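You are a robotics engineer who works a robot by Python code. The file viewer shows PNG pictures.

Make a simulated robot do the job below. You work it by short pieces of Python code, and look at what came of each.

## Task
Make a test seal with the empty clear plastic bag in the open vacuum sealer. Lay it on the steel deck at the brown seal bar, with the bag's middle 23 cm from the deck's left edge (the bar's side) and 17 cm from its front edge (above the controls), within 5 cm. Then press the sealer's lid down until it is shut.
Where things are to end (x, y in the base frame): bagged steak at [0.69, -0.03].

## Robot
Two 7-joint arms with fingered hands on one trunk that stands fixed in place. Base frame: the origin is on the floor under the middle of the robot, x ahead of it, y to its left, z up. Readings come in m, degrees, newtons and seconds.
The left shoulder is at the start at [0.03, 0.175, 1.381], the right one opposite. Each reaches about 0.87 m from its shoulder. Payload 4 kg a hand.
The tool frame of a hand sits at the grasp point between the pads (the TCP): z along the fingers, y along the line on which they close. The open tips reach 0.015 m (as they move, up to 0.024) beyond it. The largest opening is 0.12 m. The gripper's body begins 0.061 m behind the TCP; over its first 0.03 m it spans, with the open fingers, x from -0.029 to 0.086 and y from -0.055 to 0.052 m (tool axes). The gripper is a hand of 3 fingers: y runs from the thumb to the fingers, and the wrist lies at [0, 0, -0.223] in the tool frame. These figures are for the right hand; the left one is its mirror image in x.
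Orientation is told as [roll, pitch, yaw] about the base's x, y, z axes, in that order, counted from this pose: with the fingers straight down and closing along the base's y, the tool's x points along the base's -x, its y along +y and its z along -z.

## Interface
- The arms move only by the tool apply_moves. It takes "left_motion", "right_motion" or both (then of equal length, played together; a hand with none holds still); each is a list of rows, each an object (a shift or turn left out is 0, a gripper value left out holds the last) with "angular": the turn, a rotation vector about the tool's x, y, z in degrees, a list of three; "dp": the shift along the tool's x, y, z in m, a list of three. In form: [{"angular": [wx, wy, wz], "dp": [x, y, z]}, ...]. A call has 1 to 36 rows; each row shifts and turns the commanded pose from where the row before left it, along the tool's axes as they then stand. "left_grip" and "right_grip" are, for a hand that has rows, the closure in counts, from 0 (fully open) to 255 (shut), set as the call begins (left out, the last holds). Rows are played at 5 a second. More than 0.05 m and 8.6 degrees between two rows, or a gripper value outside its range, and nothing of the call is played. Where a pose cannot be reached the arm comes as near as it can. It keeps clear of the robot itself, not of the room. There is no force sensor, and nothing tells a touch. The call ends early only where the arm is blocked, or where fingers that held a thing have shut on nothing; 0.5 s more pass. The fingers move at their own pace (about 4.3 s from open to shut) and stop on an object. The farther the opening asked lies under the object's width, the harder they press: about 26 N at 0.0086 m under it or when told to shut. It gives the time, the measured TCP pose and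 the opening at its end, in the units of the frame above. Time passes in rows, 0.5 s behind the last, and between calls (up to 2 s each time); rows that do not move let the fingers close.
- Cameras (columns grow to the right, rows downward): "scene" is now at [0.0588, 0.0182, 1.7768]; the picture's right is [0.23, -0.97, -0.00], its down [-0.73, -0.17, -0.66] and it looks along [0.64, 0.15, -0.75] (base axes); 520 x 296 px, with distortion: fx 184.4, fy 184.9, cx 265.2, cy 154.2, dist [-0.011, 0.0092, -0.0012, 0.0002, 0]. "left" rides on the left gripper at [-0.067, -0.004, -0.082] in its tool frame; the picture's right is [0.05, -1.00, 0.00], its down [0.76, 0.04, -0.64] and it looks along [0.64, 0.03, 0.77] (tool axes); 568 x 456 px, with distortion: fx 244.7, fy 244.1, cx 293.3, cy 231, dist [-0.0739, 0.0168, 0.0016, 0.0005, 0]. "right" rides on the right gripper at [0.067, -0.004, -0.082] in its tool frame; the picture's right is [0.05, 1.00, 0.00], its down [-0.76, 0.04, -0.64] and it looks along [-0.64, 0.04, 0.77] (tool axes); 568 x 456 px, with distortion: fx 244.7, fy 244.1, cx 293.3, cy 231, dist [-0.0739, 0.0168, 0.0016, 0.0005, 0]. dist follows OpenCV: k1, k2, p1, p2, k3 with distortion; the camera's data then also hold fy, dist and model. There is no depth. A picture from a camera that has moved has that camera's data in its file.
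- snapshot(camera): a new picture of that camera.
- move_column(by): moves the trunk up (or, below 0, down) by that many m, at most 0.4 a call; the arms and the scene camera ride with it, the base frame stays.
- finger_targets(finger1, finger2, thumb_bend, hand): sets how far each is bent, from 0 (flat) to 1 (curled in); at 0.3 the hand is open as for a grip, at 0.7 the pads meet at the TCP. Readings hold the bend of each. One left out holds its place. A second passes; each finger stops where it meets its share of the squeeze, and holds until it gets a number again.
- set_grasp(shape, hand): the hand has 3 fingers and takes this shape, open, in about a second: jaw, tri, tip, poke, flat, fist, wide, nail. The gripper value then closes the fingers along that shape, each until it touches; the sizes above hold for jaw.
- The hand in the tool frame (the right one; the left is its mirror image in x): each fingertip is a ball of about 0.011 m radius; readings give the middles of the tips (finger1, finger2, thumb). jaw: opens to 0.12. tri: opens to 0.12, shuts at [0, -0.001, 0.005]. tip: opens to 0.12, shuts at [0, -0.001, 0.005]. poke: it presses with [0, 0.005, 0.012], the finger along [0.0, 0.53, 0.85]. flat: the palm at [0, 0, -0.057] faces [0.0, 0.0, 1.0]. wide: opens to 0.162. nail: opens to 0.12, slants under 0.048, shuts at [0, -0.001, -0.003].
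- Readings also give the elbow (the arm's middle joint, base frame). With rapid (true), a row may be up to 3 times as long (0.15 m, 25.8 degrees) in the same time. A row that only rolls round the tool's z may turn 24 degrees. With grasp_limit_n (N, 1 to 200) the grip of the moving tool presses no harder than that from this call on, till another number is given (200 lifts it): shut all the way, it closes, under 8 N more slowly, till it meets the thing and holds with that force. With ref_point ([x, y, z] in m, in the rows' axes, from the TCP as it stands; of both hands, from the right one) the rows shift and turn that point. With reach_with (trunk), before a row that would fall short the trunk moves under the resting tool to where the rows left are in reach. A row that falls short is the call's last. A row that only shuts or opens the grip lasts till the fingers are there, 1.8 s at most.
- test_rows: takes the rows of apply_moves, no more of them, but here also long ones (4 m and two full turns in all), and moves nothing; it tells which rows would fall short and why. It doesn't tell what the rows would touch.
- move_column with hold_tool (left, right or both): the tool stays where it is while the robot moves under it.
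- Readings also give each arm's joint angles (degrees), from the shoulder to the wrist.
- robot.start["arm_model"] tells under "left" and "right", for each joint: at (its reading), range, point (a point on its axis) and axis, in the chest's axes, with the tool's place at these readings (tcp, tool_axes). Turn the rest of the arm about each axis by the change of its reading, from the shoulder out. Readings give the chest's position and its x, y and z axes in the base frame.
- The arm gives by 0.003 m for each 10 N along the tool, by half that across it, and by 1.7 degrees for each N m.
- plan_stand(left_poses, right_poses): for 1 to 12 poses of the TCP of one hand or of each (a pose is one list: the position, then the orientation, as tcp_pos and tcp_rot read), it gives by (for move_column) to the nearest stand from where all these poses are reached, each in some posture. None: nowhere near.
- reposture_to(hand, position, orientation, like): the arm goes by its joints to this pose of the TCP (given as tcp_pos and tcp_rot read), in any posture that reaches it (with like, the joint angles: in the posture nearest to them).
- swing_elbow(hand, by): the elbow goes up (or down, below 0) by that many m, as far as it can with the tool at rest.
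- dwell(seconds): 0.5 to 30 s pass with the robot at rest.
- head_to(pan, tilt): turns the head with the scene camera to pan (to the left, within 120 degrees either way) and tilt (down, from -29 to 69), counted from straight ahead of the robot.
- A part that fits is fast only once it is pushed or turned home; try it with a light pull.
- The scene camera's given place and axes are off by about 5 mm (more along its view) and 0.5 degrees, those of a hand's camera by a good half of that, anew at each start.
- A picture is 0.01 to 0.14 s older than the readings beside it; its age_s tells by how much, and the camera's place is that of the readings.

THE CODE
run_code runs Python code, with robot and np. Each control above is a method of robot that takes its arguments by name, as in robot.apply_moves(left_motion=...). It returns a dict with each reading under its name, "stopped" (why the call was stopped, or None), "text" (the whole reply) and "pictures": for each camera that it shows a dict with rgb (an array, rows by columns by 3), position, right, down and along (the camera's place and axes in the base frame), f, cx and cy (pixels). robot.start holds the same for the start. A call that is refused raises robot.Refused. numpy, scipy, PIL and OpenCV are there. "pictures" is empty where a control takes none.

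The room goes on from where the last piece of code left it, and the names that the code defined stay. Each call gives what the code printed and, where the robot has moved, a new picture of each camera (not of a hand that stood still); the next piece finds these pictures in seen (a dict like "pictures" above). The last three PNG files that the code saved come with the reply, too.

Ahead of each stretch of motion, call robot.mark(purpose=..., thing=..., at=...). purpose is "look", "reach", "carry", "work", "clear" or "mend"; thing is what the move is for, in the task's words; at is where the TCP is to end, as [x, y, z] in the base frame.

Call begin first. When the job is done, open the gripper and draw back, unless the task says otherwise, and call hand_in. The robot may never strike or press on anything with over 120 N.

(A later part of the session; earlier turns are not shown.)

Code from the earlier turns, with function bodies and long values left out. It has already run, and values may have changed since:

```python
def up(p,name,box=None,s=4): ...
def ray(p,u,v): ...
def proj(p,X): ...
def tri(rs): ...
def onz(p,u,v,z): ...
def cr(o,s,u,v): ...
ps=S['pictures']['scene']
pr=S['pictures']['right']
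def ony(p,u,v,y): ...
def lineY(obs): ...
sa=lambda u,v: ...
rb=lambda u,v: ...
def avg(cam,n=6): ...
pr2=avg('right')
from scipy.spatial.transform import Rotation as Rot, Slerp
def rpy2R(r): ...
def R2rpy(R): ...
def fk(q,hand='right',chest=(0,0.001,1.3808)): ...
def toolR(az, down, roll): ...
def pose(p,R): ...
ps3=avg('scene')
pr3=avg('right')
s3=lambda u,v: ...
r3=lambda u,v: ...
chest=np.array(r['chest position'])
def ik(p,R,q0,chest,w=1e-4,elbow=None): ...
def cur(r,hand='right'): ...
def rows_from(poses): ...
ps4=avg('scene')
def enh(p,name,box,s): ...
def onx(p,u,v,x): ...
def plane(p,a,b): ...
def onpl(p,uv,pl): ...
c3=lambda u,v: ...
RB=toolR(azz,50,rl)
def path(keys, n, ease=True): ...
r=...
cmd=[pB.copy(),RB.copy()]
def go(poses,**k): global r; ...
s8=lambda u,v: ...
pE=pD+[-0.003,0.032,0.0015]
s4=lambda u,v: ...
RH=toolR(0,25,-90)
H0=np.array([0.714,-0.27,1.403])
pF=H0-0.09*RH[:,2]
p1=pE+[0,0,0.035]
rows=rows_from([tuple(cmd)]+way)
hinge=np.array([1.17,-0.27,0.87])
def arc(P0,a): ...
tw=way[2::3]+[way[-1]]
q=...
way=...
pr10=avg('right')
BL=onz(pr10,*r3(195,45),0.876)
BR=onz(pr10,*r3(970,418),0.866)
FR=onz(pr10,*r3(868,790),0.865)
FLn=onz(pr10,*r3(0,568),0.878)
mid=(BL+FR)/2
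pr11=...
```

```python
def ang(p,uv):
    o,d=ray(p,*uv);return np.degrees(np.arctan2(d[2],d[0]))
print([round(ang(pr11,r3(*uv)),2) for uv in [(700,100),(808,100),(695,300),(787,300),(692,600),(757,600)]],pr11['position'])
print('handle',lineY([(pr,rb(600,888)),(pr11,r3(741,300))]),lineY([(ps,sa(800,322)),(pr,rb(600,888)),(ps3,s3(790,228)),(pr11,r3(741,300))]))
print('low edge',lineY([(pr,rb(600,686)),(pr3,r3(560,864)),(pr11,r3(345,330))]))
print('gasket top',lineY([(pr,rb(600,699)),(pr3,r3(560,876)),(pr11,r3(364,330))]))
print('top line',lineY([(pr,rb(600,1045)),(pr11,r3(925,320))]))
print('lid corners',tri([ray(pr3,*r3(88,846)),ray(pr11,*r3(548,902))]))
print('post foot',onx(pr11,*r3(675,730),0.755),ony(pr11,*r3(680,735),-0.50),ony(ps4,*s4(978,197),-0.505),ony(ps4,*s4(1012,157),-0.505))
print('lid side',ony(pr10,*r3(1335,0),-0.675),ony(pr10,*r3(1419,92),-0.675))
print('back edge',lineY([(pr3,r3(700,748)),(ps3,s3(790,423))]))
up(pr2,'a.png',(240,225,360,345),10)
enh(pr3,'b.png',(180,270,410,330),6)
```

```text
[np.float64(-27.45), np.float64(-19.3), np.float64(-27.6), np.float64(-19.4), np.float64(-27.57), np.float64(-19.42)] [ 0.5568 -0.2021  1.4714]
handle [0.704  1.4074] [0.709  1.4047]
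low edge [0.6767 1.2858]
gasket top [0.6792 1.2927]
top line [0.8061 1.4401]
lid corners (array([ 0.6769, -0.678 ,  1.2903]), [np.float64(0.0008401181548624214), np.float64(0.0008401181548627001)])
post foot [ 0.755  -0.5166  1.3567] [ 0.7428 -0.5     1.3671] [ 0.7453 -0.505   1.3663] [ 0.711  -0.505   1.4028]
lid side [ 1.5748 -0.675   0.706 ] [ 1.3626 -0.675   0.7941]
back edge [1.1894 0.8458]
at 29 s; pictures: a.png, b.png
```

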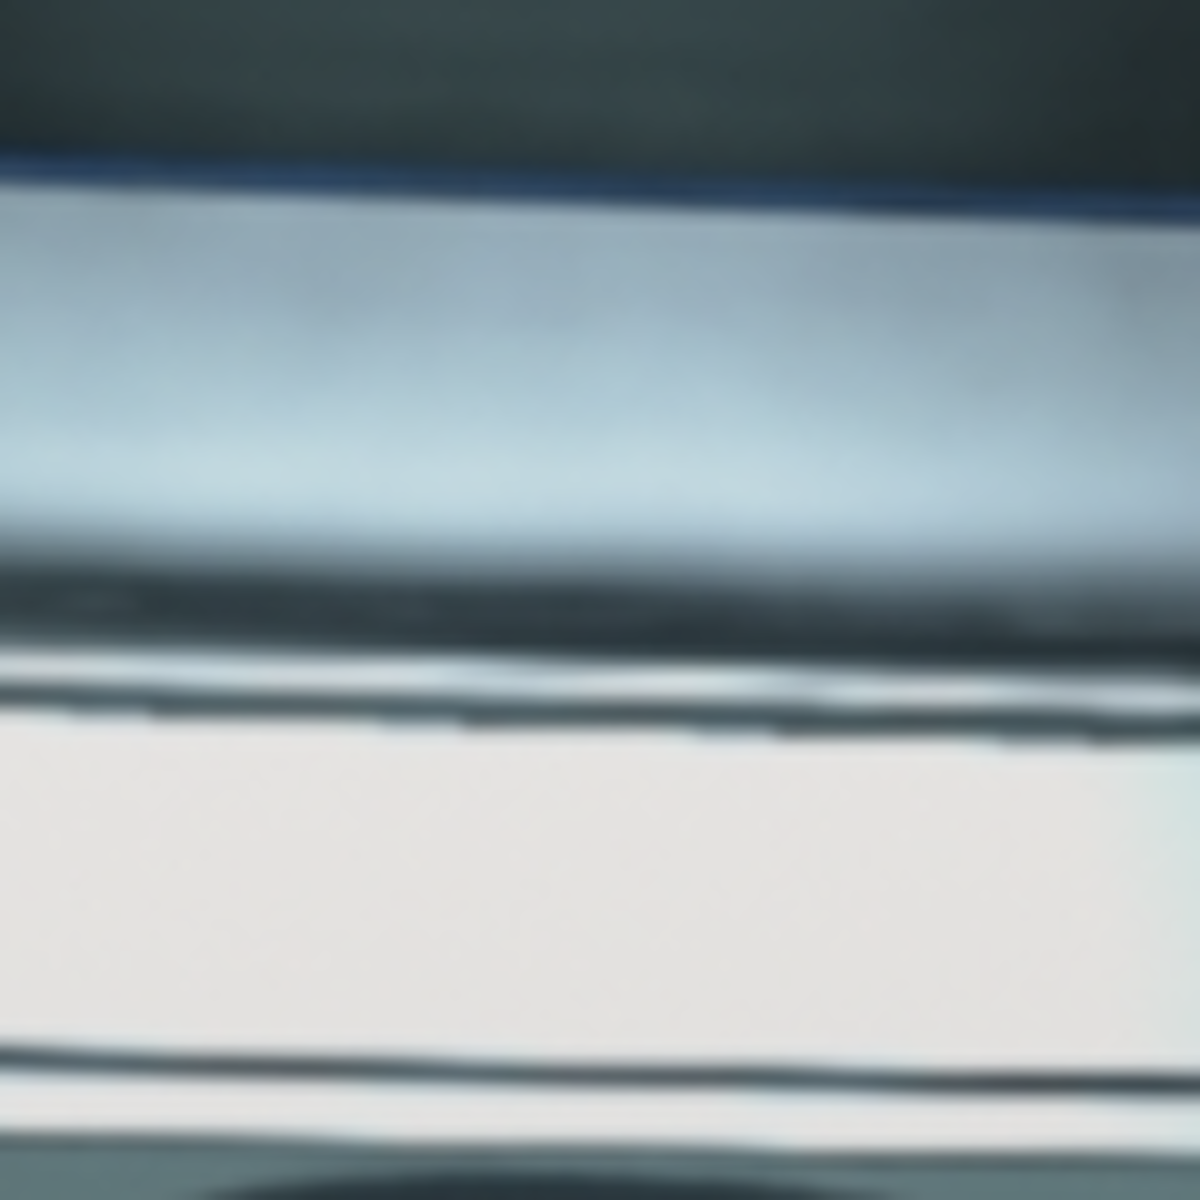

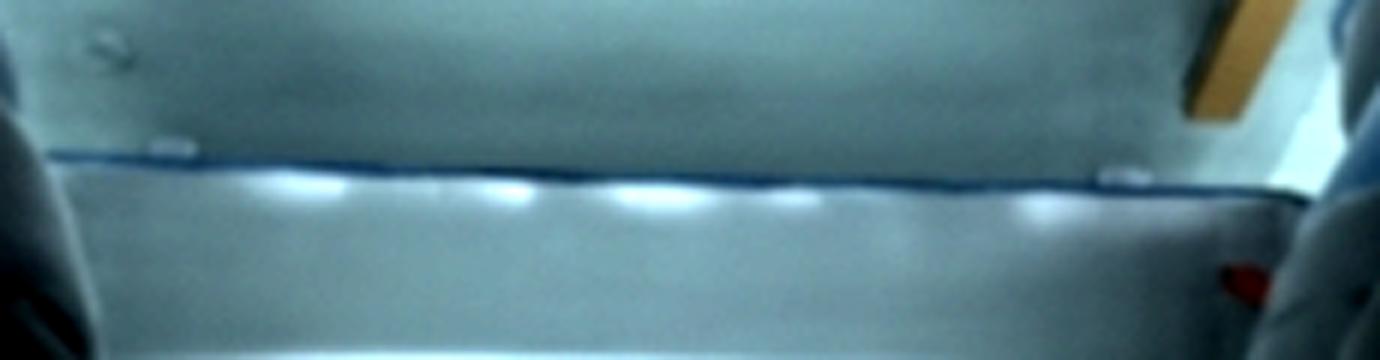

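```python
H0=np.array([0.708,-0.27,1.405]);hinge=np.array([1.18,-0.27,0.90])
def lidpose(a):
    R=toolR(0,25-a*0.68,-90);return (arc(H0,a)+0.006*R[:,2],R)
appr=path(([cmd[0],lidpose(0)[0]],[RH,RH]),6)[1:]
t=robot.test_rows(right_motion=rows_from([tuple(cmd)]+appr+[lidpose(a) for a in np.linspace(2,42,21)]))['text'];print(t)
if t.startswith('every'):
    robot.mark(purpose="reach",thing="sealer's lid",at=lidpose(0)[0].tolist())
    go(appr,right_grip=130)
    go([tuple(cmd)],right_grip=255)
    print(r['right_joint angles'],r['right_finger_gap'])
    pr12=avg('right');up(pr12,'a.png',None,2.5)
```

```text
every row is in reach
right fingertips at the last pose, as now bent (base frame): [[0.5, -0.255, 1.01], [0.5, -0.285, 1.01], [0.505, -0.27, 0.908]]
t 30.8 cmd [ 0.7134 -0.27    1.4025] err [ 0.0015 -0.0001 -0.0026] rot [ 0.3 -0.   0. ] tips [[0.0142, 0.0399, 0.0053], [-0.0155, 0.0405, 0.0051], [-0.0002, -0.0408, 0.002]] [0.51, 0.51, 0.51] None
t 33.5 cmd [ 0.7134 -0.27    1.4025] err [ 0.0075 -0.0003 -0.0084] rot [0.1 0.4 0. ] tips [[0.0153, 0.0112, 0.0027], [-0.0147, 0.0096, 0.0022], [-0.0007, -0.0071, -0.0017]] [0.76, 0.76, 0.8] None
[19.2, 35.5, 52.3, 48.9, 115.8, -47.9, -163.9] 0.0076
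at 34 s; pictures: scene, right, left, a.png
```

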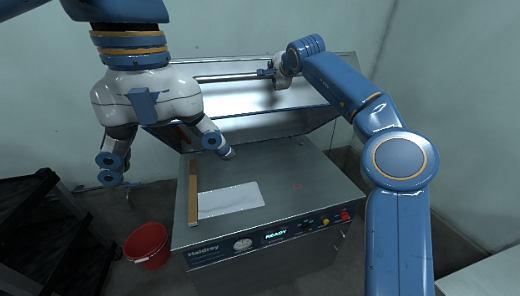

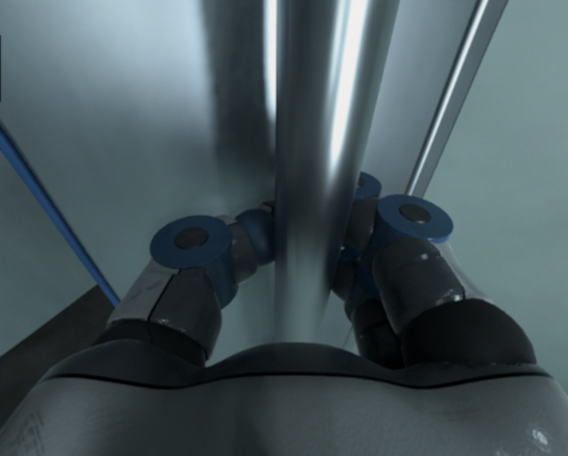

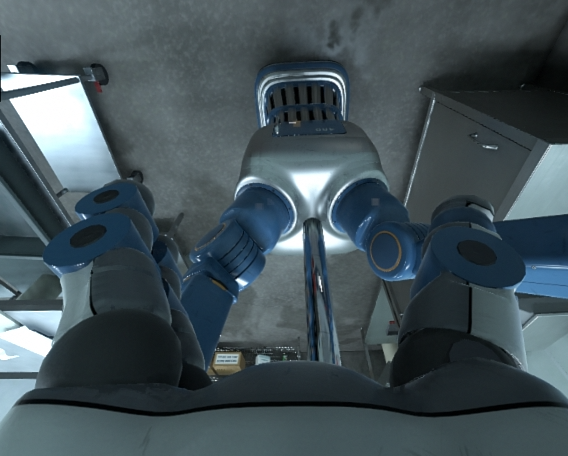

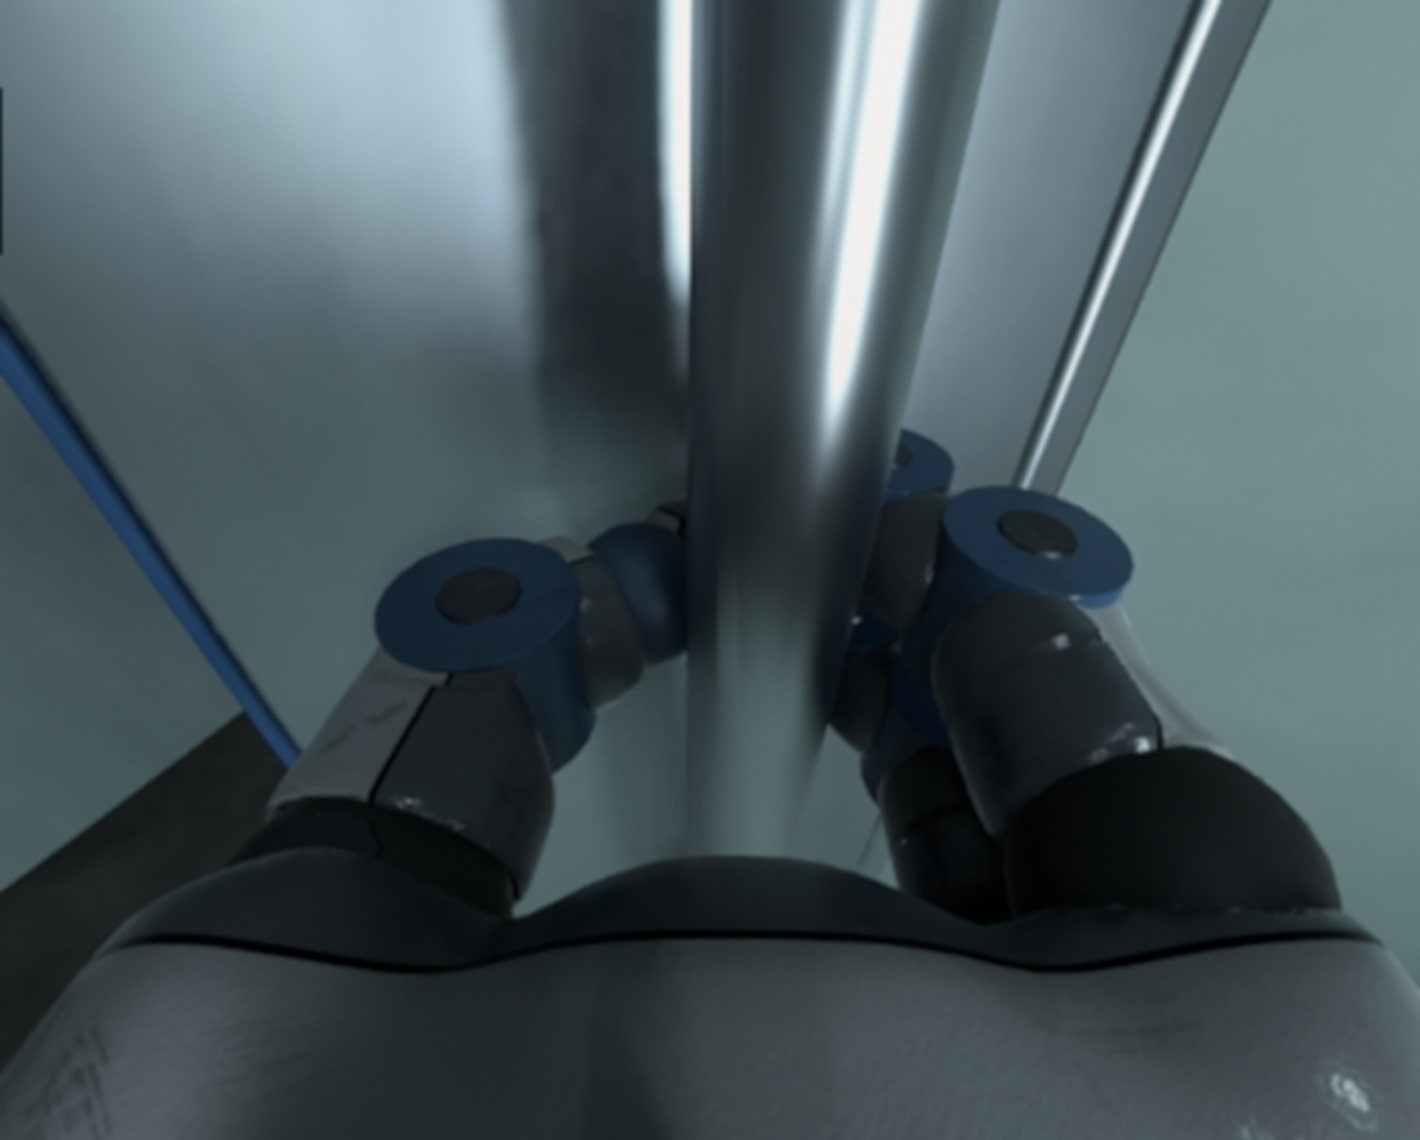

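```python
def lidpose(a,off=0.022):
    R=toolR(0,25-a*0.68,-90);return (arc(H0,a)+off*R[:,2],R)
robot.mark(purpose="work",thing="sealer's lid",at=lidpose(41)[0].tolist())
go([lidpose(a) for a in [0.6,1.6,3,4.6,6.4,8.2,10,12,14,16,18,19.5]])
print(r['right_joint angles'],r['right_finger_gap'],r['right_elbow'],r['chest position'])
pr13=avg('right');up(pr13,'a.png',None,2.5)
```

```text
t 36.4 cmd [ 0.588 -0.27   1.214] err [0.0032 0.0013 0.0049] rot [-0.3 -0.1 -0.1] tips [[0.0163, 0.0089, 0.0008], [-0.0159, 0.0088, 0.0016], [-0.0009, -0.0011, -0.0047]] [0.77, 0.77, 0.8] None
[63.8, 17.4, 65.1, 120.7, 14.3, -29.7, -48.0] 0.0049 [0.1097, -0.3646, 1.3959] [0.0006, 0.0011, 1.1301]
at 36 s; pictures: scene, right, a.png
```

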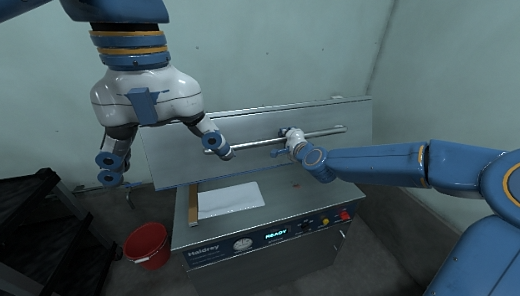

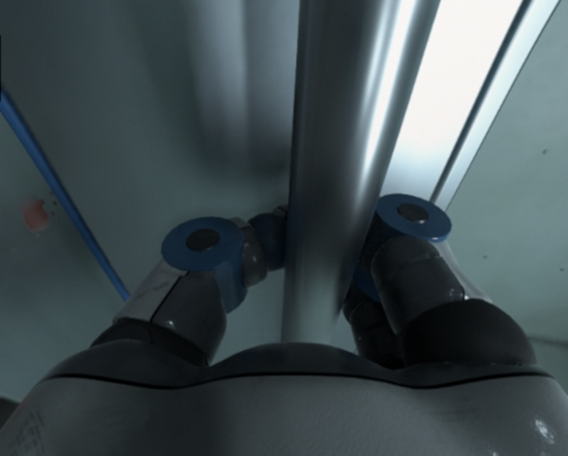

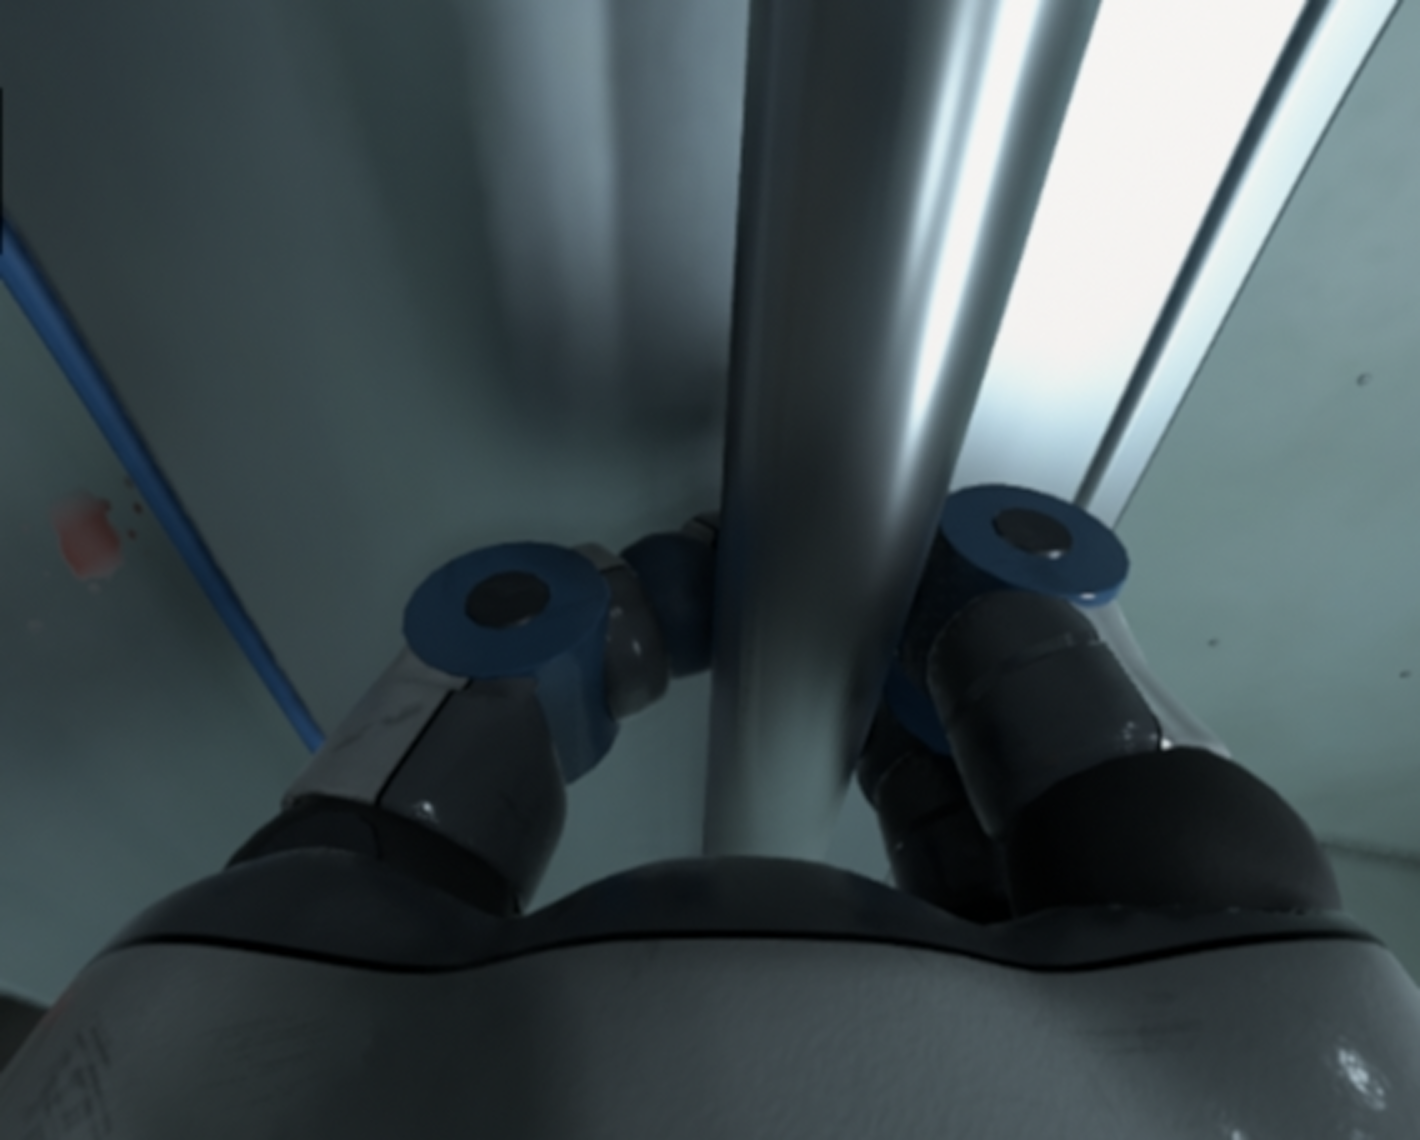

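```python
def handle(p,a,b,rad=0.012):
    a1,a2=ang(p,r3(*a)),ang(p,r3(*b));d=rad/np.sin(np.radians(abs(a2-a1)/2));m=np.radians((a1+a2)/2)
    return np.array([p['position'][0]+d*np.cos(m),-0.27,p['position'][2]+d*np.sin(m)])
for p,a,b in [(pr11,(695,300),(787,300)),(pr12,(690,200),(952,200)),(pr13,(739,200),(1037,200))]:
    h=handle(p,a,b);v=h-hinge;print(h,np.linalg.norm(v),np.degrees(np.arctan2(v[2],-v[0])))
p,R=cur(r);print(R.T@(h-p))
print(robot.test_rows(right_motion=rows_from([tuple(cmd)]+[lidpose(a) for a in np.linspace(21,43,12)]))['text'])
```

```text
[ 0.7107 -0.27    1.4045] 0.6890280153622598 47.06795658550369
[ 0.7075 -0.27    1.4051] 0.6916082041824745 46.90954944080754
[ 0.5701 -0.27    1.2319] 0.694376310410153 28.556948278168168
[-0.0014  0.0085 -0.0233]
every row is in reach
right fingertips at the last pose, as now bent (base frame): [[0.513, -0.254, 0.958], [0.513, -0.286, 0.958], [0.509, -0.27, 0.948]]
at 36 s; pictures: scene
```

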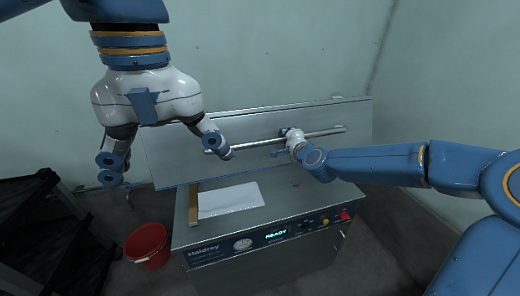

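```python
go([lidpose(a,0.022-0.002*(a-19.5)/20) for a in [21,23,25,27,29,31,33,35,36.6,38,39]])
print(r['right_joint angles'],r['right_finger_gap'],r['right_elbow'],r['chest position'])
pr14=avg('right');up(pr14,'a.png',None,2.5);ps14=avg('scene');up(ps14,'b.png',(130,100,400,280),5)
```

```text
t 39.1 cmd [ 0.5154 -0.27    0.996 ] err [0.0031 0.001  0.0049] rot [ 0.  -0.2  0.1] tips [[0.0165, 0.0121, 0.0022], [-0.016, 0.0118, 0.0025], [-0.0001, -0.0026, -0.002]] [0.75, 0.74, 0.76] None
[69.5, 60.0, 46.4, 134.7, -35.3, -70.1, -53.4] 0.0044 [0.1602, -0.4832, 1.1754] [-0.0007, 0.0001, 1.1307]
at 39 s; pictures: scene, right, a.png, b.png
```

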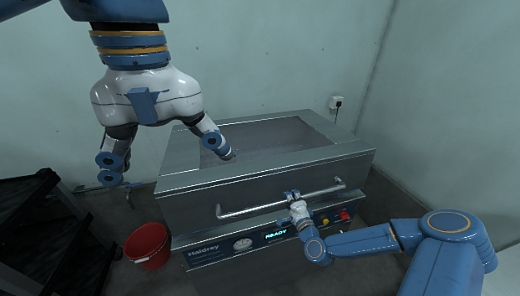

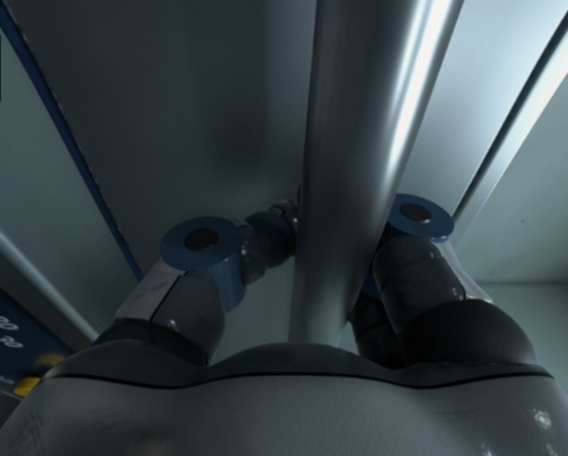

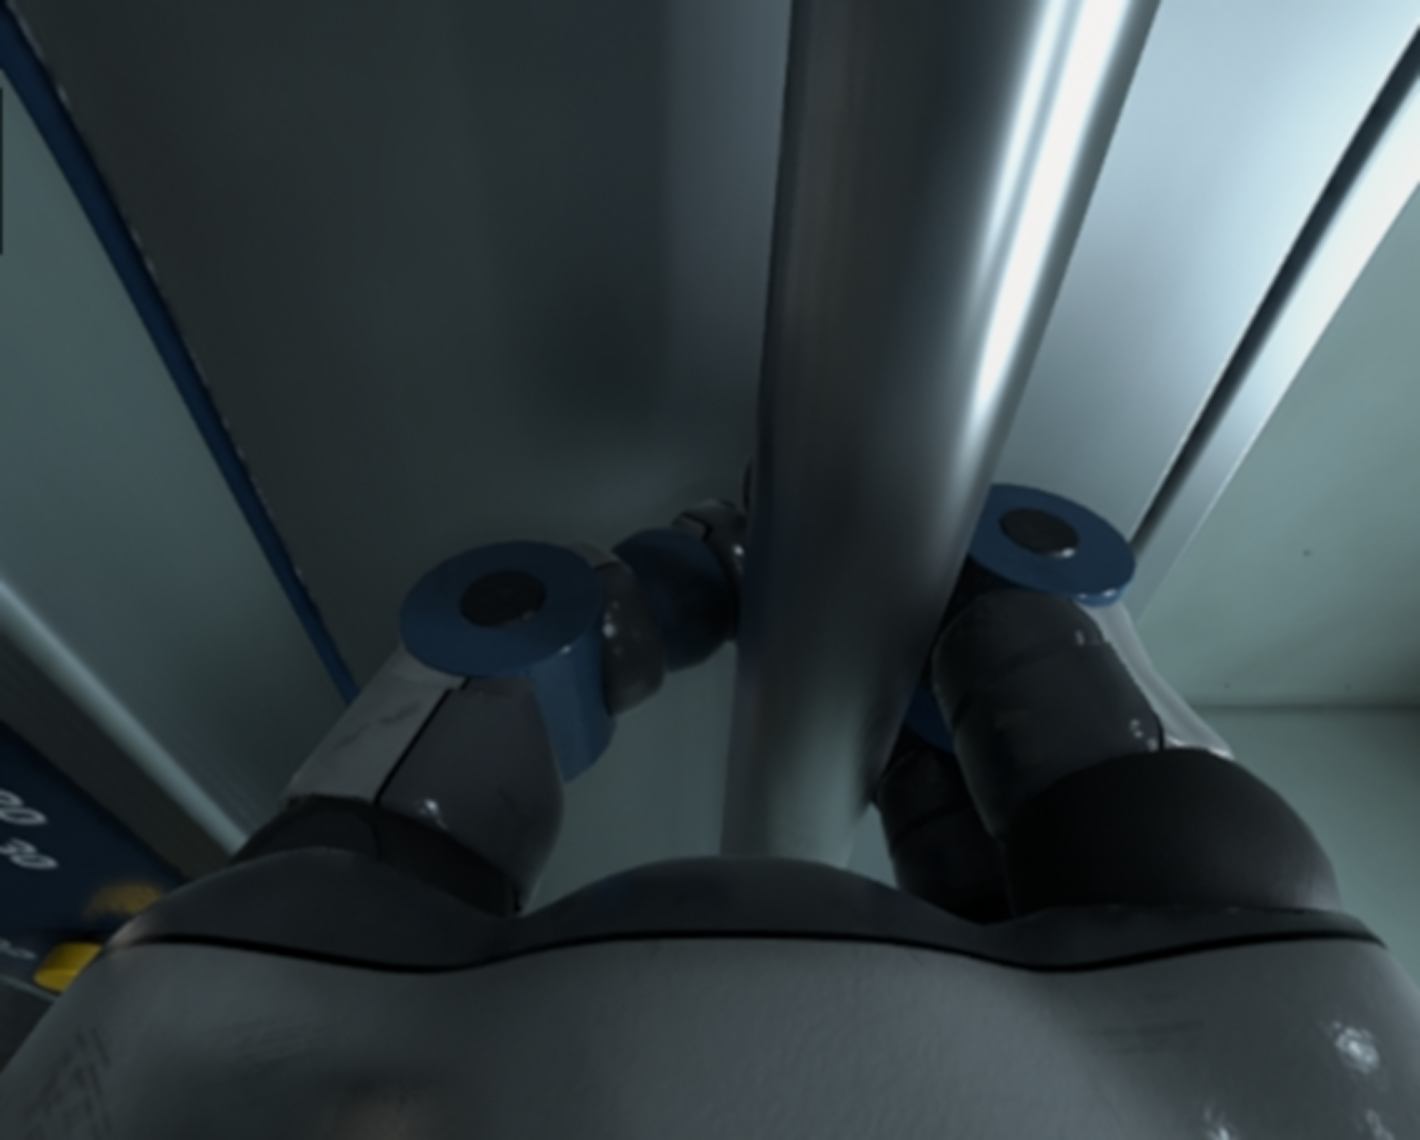

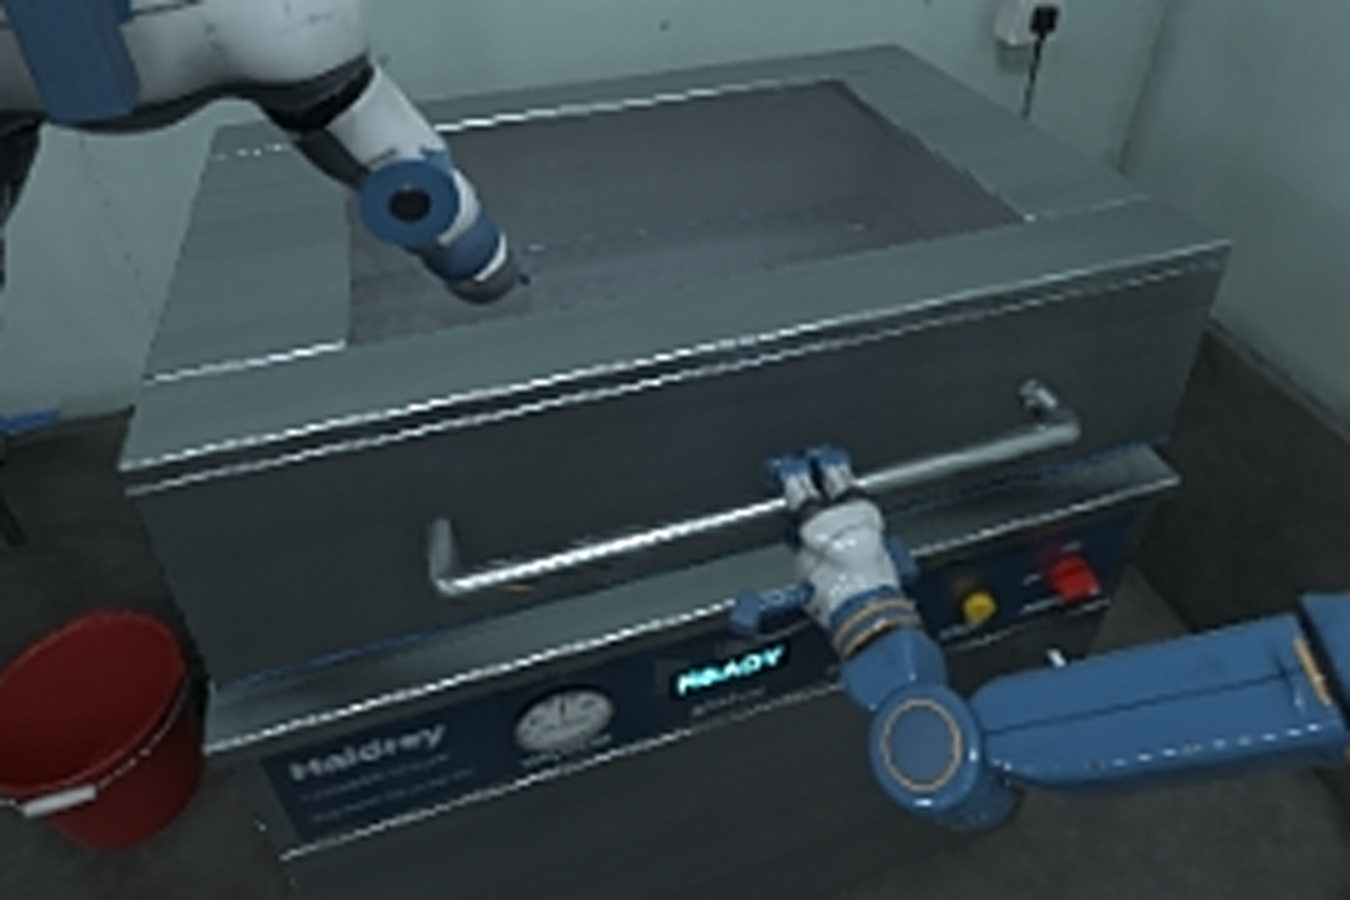

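```python
h=handle(pr14,(777,200),(1089,200));v=h-hinge;an=np.degrees(np.arctan2(v[2],-v[0]));print(h,np.linalg.norm(v),an)
e=arc(np.array([0.6767,-0.27,1.2858]),47-an);print('edge by model',e)
print('edge by picture',onx(pr14,*r3(140,315),e[0]),onx(pr14,*r3(255,535),e[0]),'deck edge',onx(pr14,*r3(100,693),0.524))
p,R=cur(r);print(R.T@(h-p))
```

```text
[ 0.4924 -0.27    1.0122] 0.6967017073909246 9.271662468015114
edge by model [ 0.5459 -0.27    0.8972]
edge by picture [ 0.5459 -0.2357  0.8949] [ 0.5459 -0.2837  0.895 ] deck edge [ 0.524  -0.3136  0.8574]
[-0.001   0.0121 -0.0258]
at 39 s; pictures: none, as the robot has not moved
```

```python
robot.mark(purpose="work",thing="sealer's lid",at=lidpose(42.6,0.02)[0].tolist())
go([lidpose(a,0.02) for a in [39.8,40.6,41.3,41.8,42.15,42.4,42.6]])
print(r['right_joint angles'],r['right_finger_gap'],r['right_elbow'],r['chest position'])
pr15=avg('right');up(pr15,'a.png',None,2.5);ps15=avg('scene');up(ps15,'b.png',(130,100,400,280),5)
```

```text
t 40.7 cmd [ 0.5107 -0.27    0.9536] err [0.0027 0.0015 0.0069] rot [-0.3  0.3  0.1] tips [[0.0157, 0.0094, 0.0008], [-0.0158, 0.0089, 0.0006], [0.0009, 0.0007, -0.0059]] [0.77, 0.77, 0.8] None
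[70.2, 67.5, 41.7, 130.6, -44.3, -72.0, -53.8] 0.0041 [0.1602, -0.4844, 1.1259] [-0.0004, 0.0006, 1.1303]
at 48 s; pictures: scene, right, a.png, b.png
```

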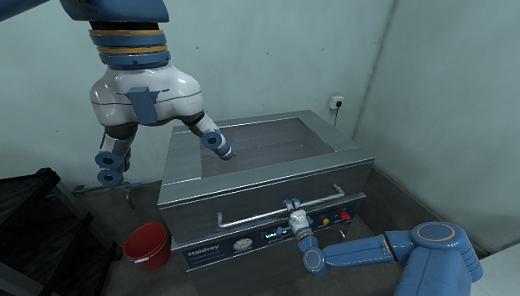

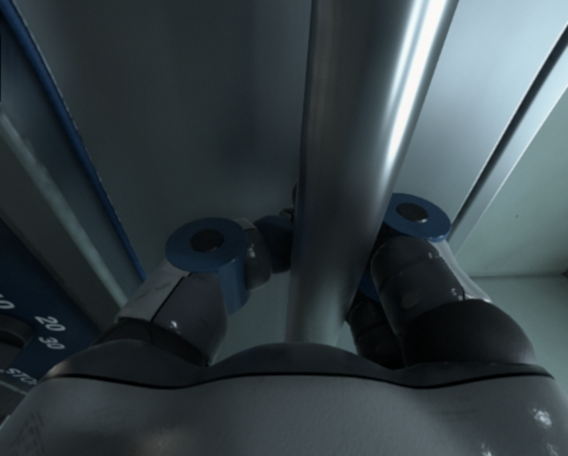

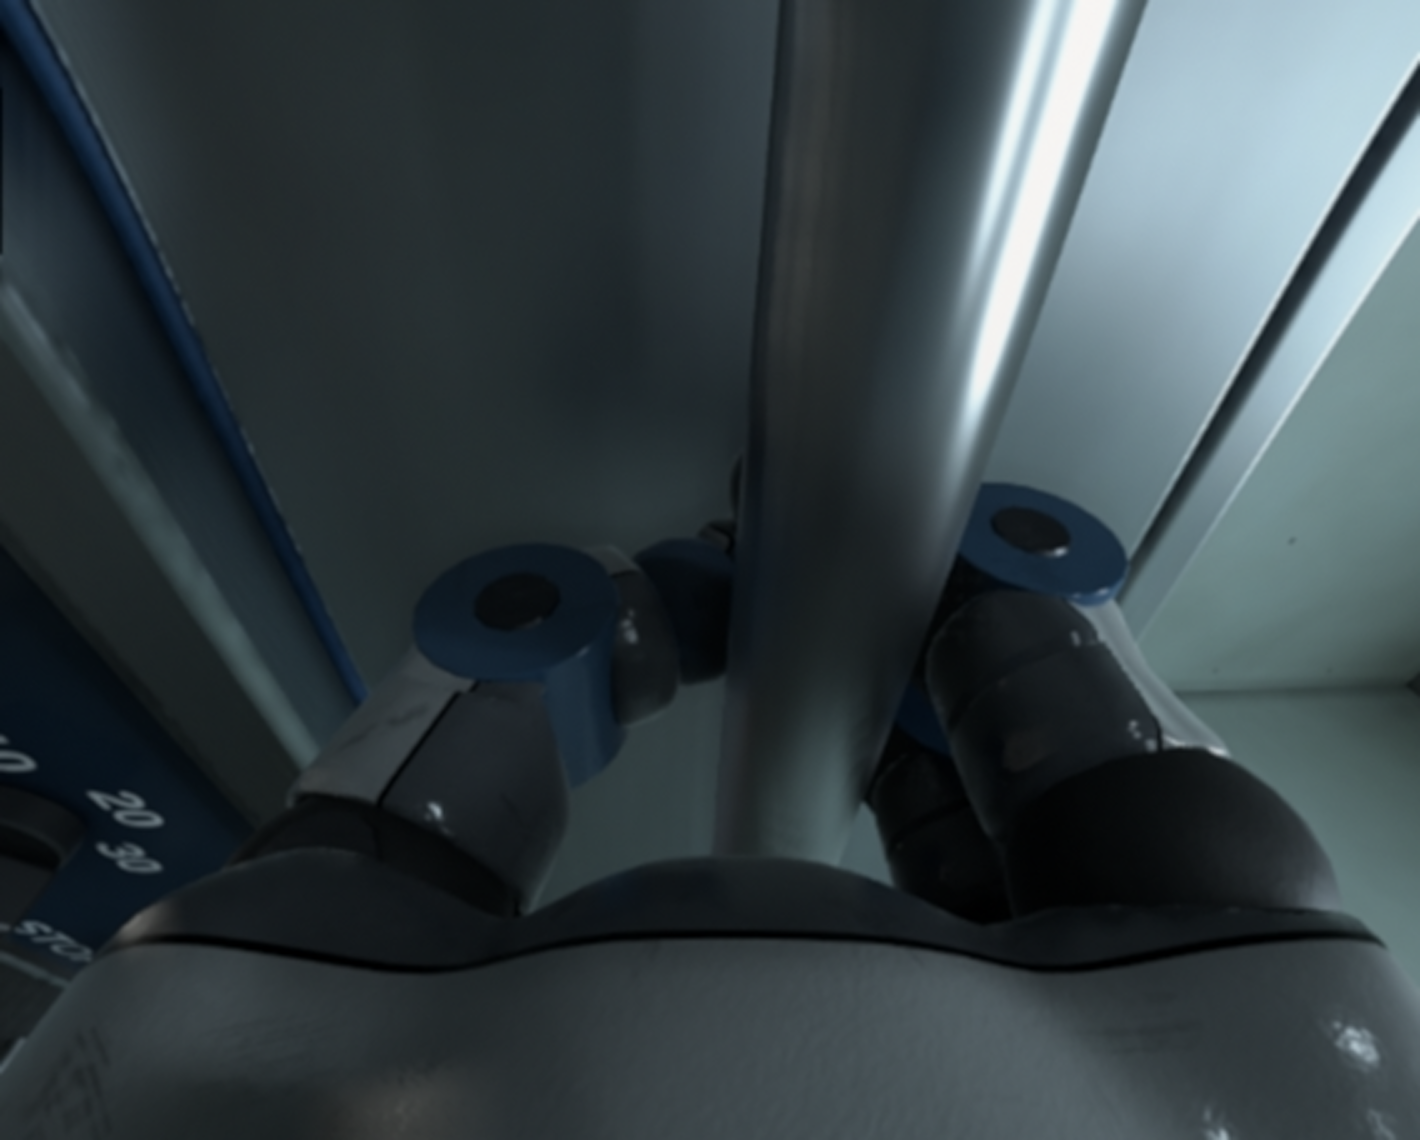

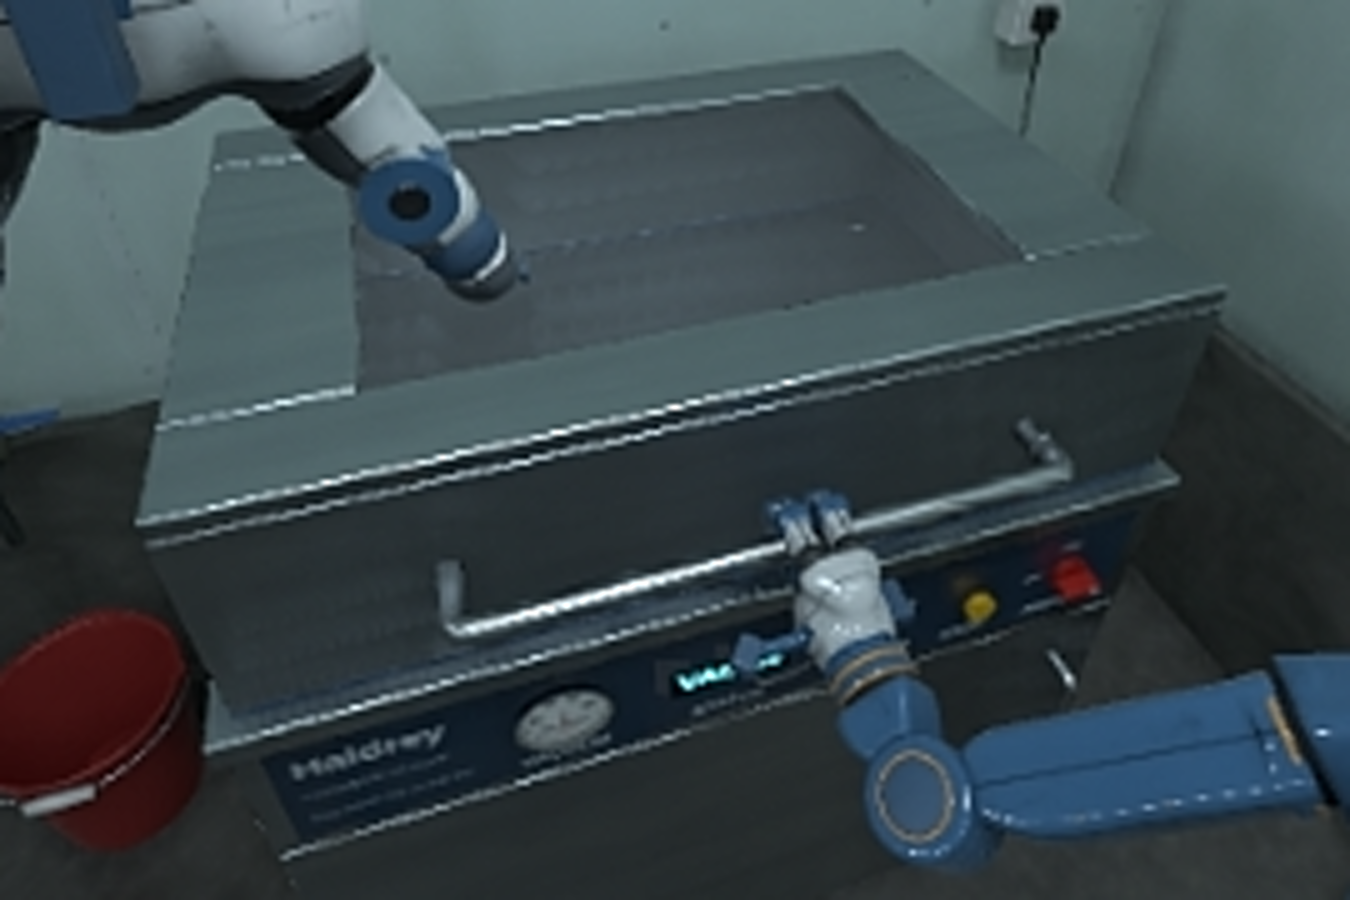

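```python
pG,RG=cmd[0].copy(),cmd[1].copy()
pZ=np.array([0.40,-0.30,0.972])
back=path(([pG+[0,0,0.014],pG+[-0.06,0,0.014],pZ],[RG,toolR(15,8,-90)]),8)[1:]
t=robot.test_rows(right_motion=rows_from([tuple(cmd),(pG+[0,0,0.014],RG)]+back))['text'];print(t)
if t.startswith('every'):
    robot.mark(purpose="clear",thing="sealer's lid",at=pZ.tolist())
    go([(pG+[0,0,0.014*s],RG) for s in np.linspace(0.1,1,10)],right_grip=0)
    print(r['right_finger_gap'])
    if r['right_finger_gap']>0.04:
        go(back)
    up(robot.snapshot(camera='scene')['pictures']['scene'],'b.png',(130,100,400,280),5)
```

```text
every row is in reach
right fingertips at the last pose, as now bent (base frame): [[0.398, -0.283, 0.981], [0.407, -0.314, 0.981], [0.395, -0.301, 0.974]]
t 52.8 cmd [ 0.5107 -0.27    0.9676] err [-0.0003  0.0006  0.0001] rot [-0.2  0.3 -0. ] tips [[0.015, 0.0709, 0.0052], [-0.0148, 0.0708, 0.0052], [0.0004, -0.0706, 0.003]] [0.3, 0.3, 0.3] None
0.1193
t 55.3 cmd [ 0.4   -0.3    0.972] err [0.0015 0.0008 0.0002] rot [ 0.2  0.1 -0.3] tips [[0.015, 0.0709, 0.0052], [-0.0148, 0.0708, 0.0052], [0.0, -0.0719, 0.0026]] [0.3, 0.3, 0.27] None
at 56 s; pictures: scene, right, b.png
```

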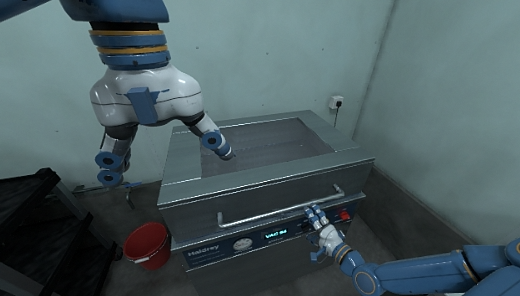

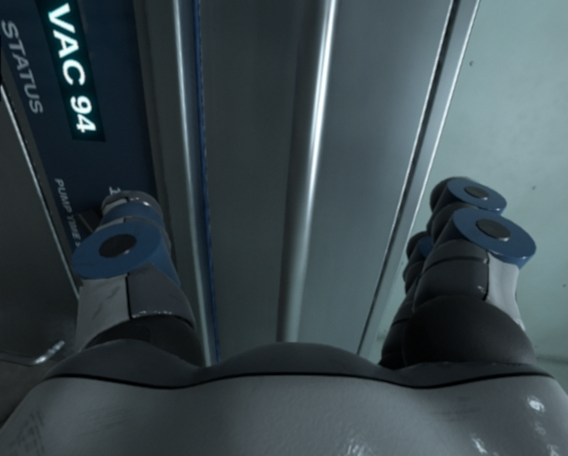

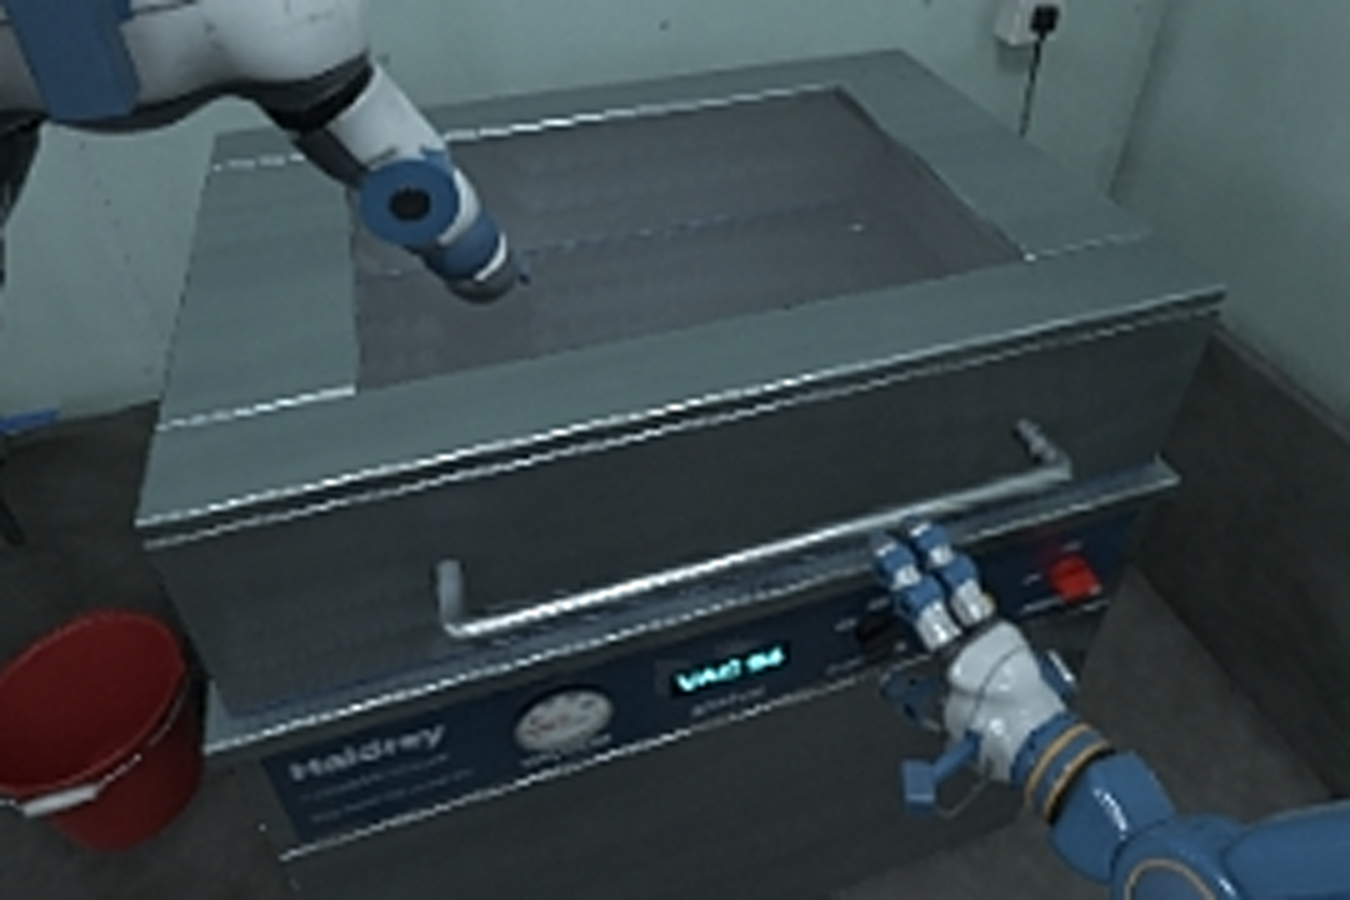

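Request:
hand_in()

```text
Handed in.
```

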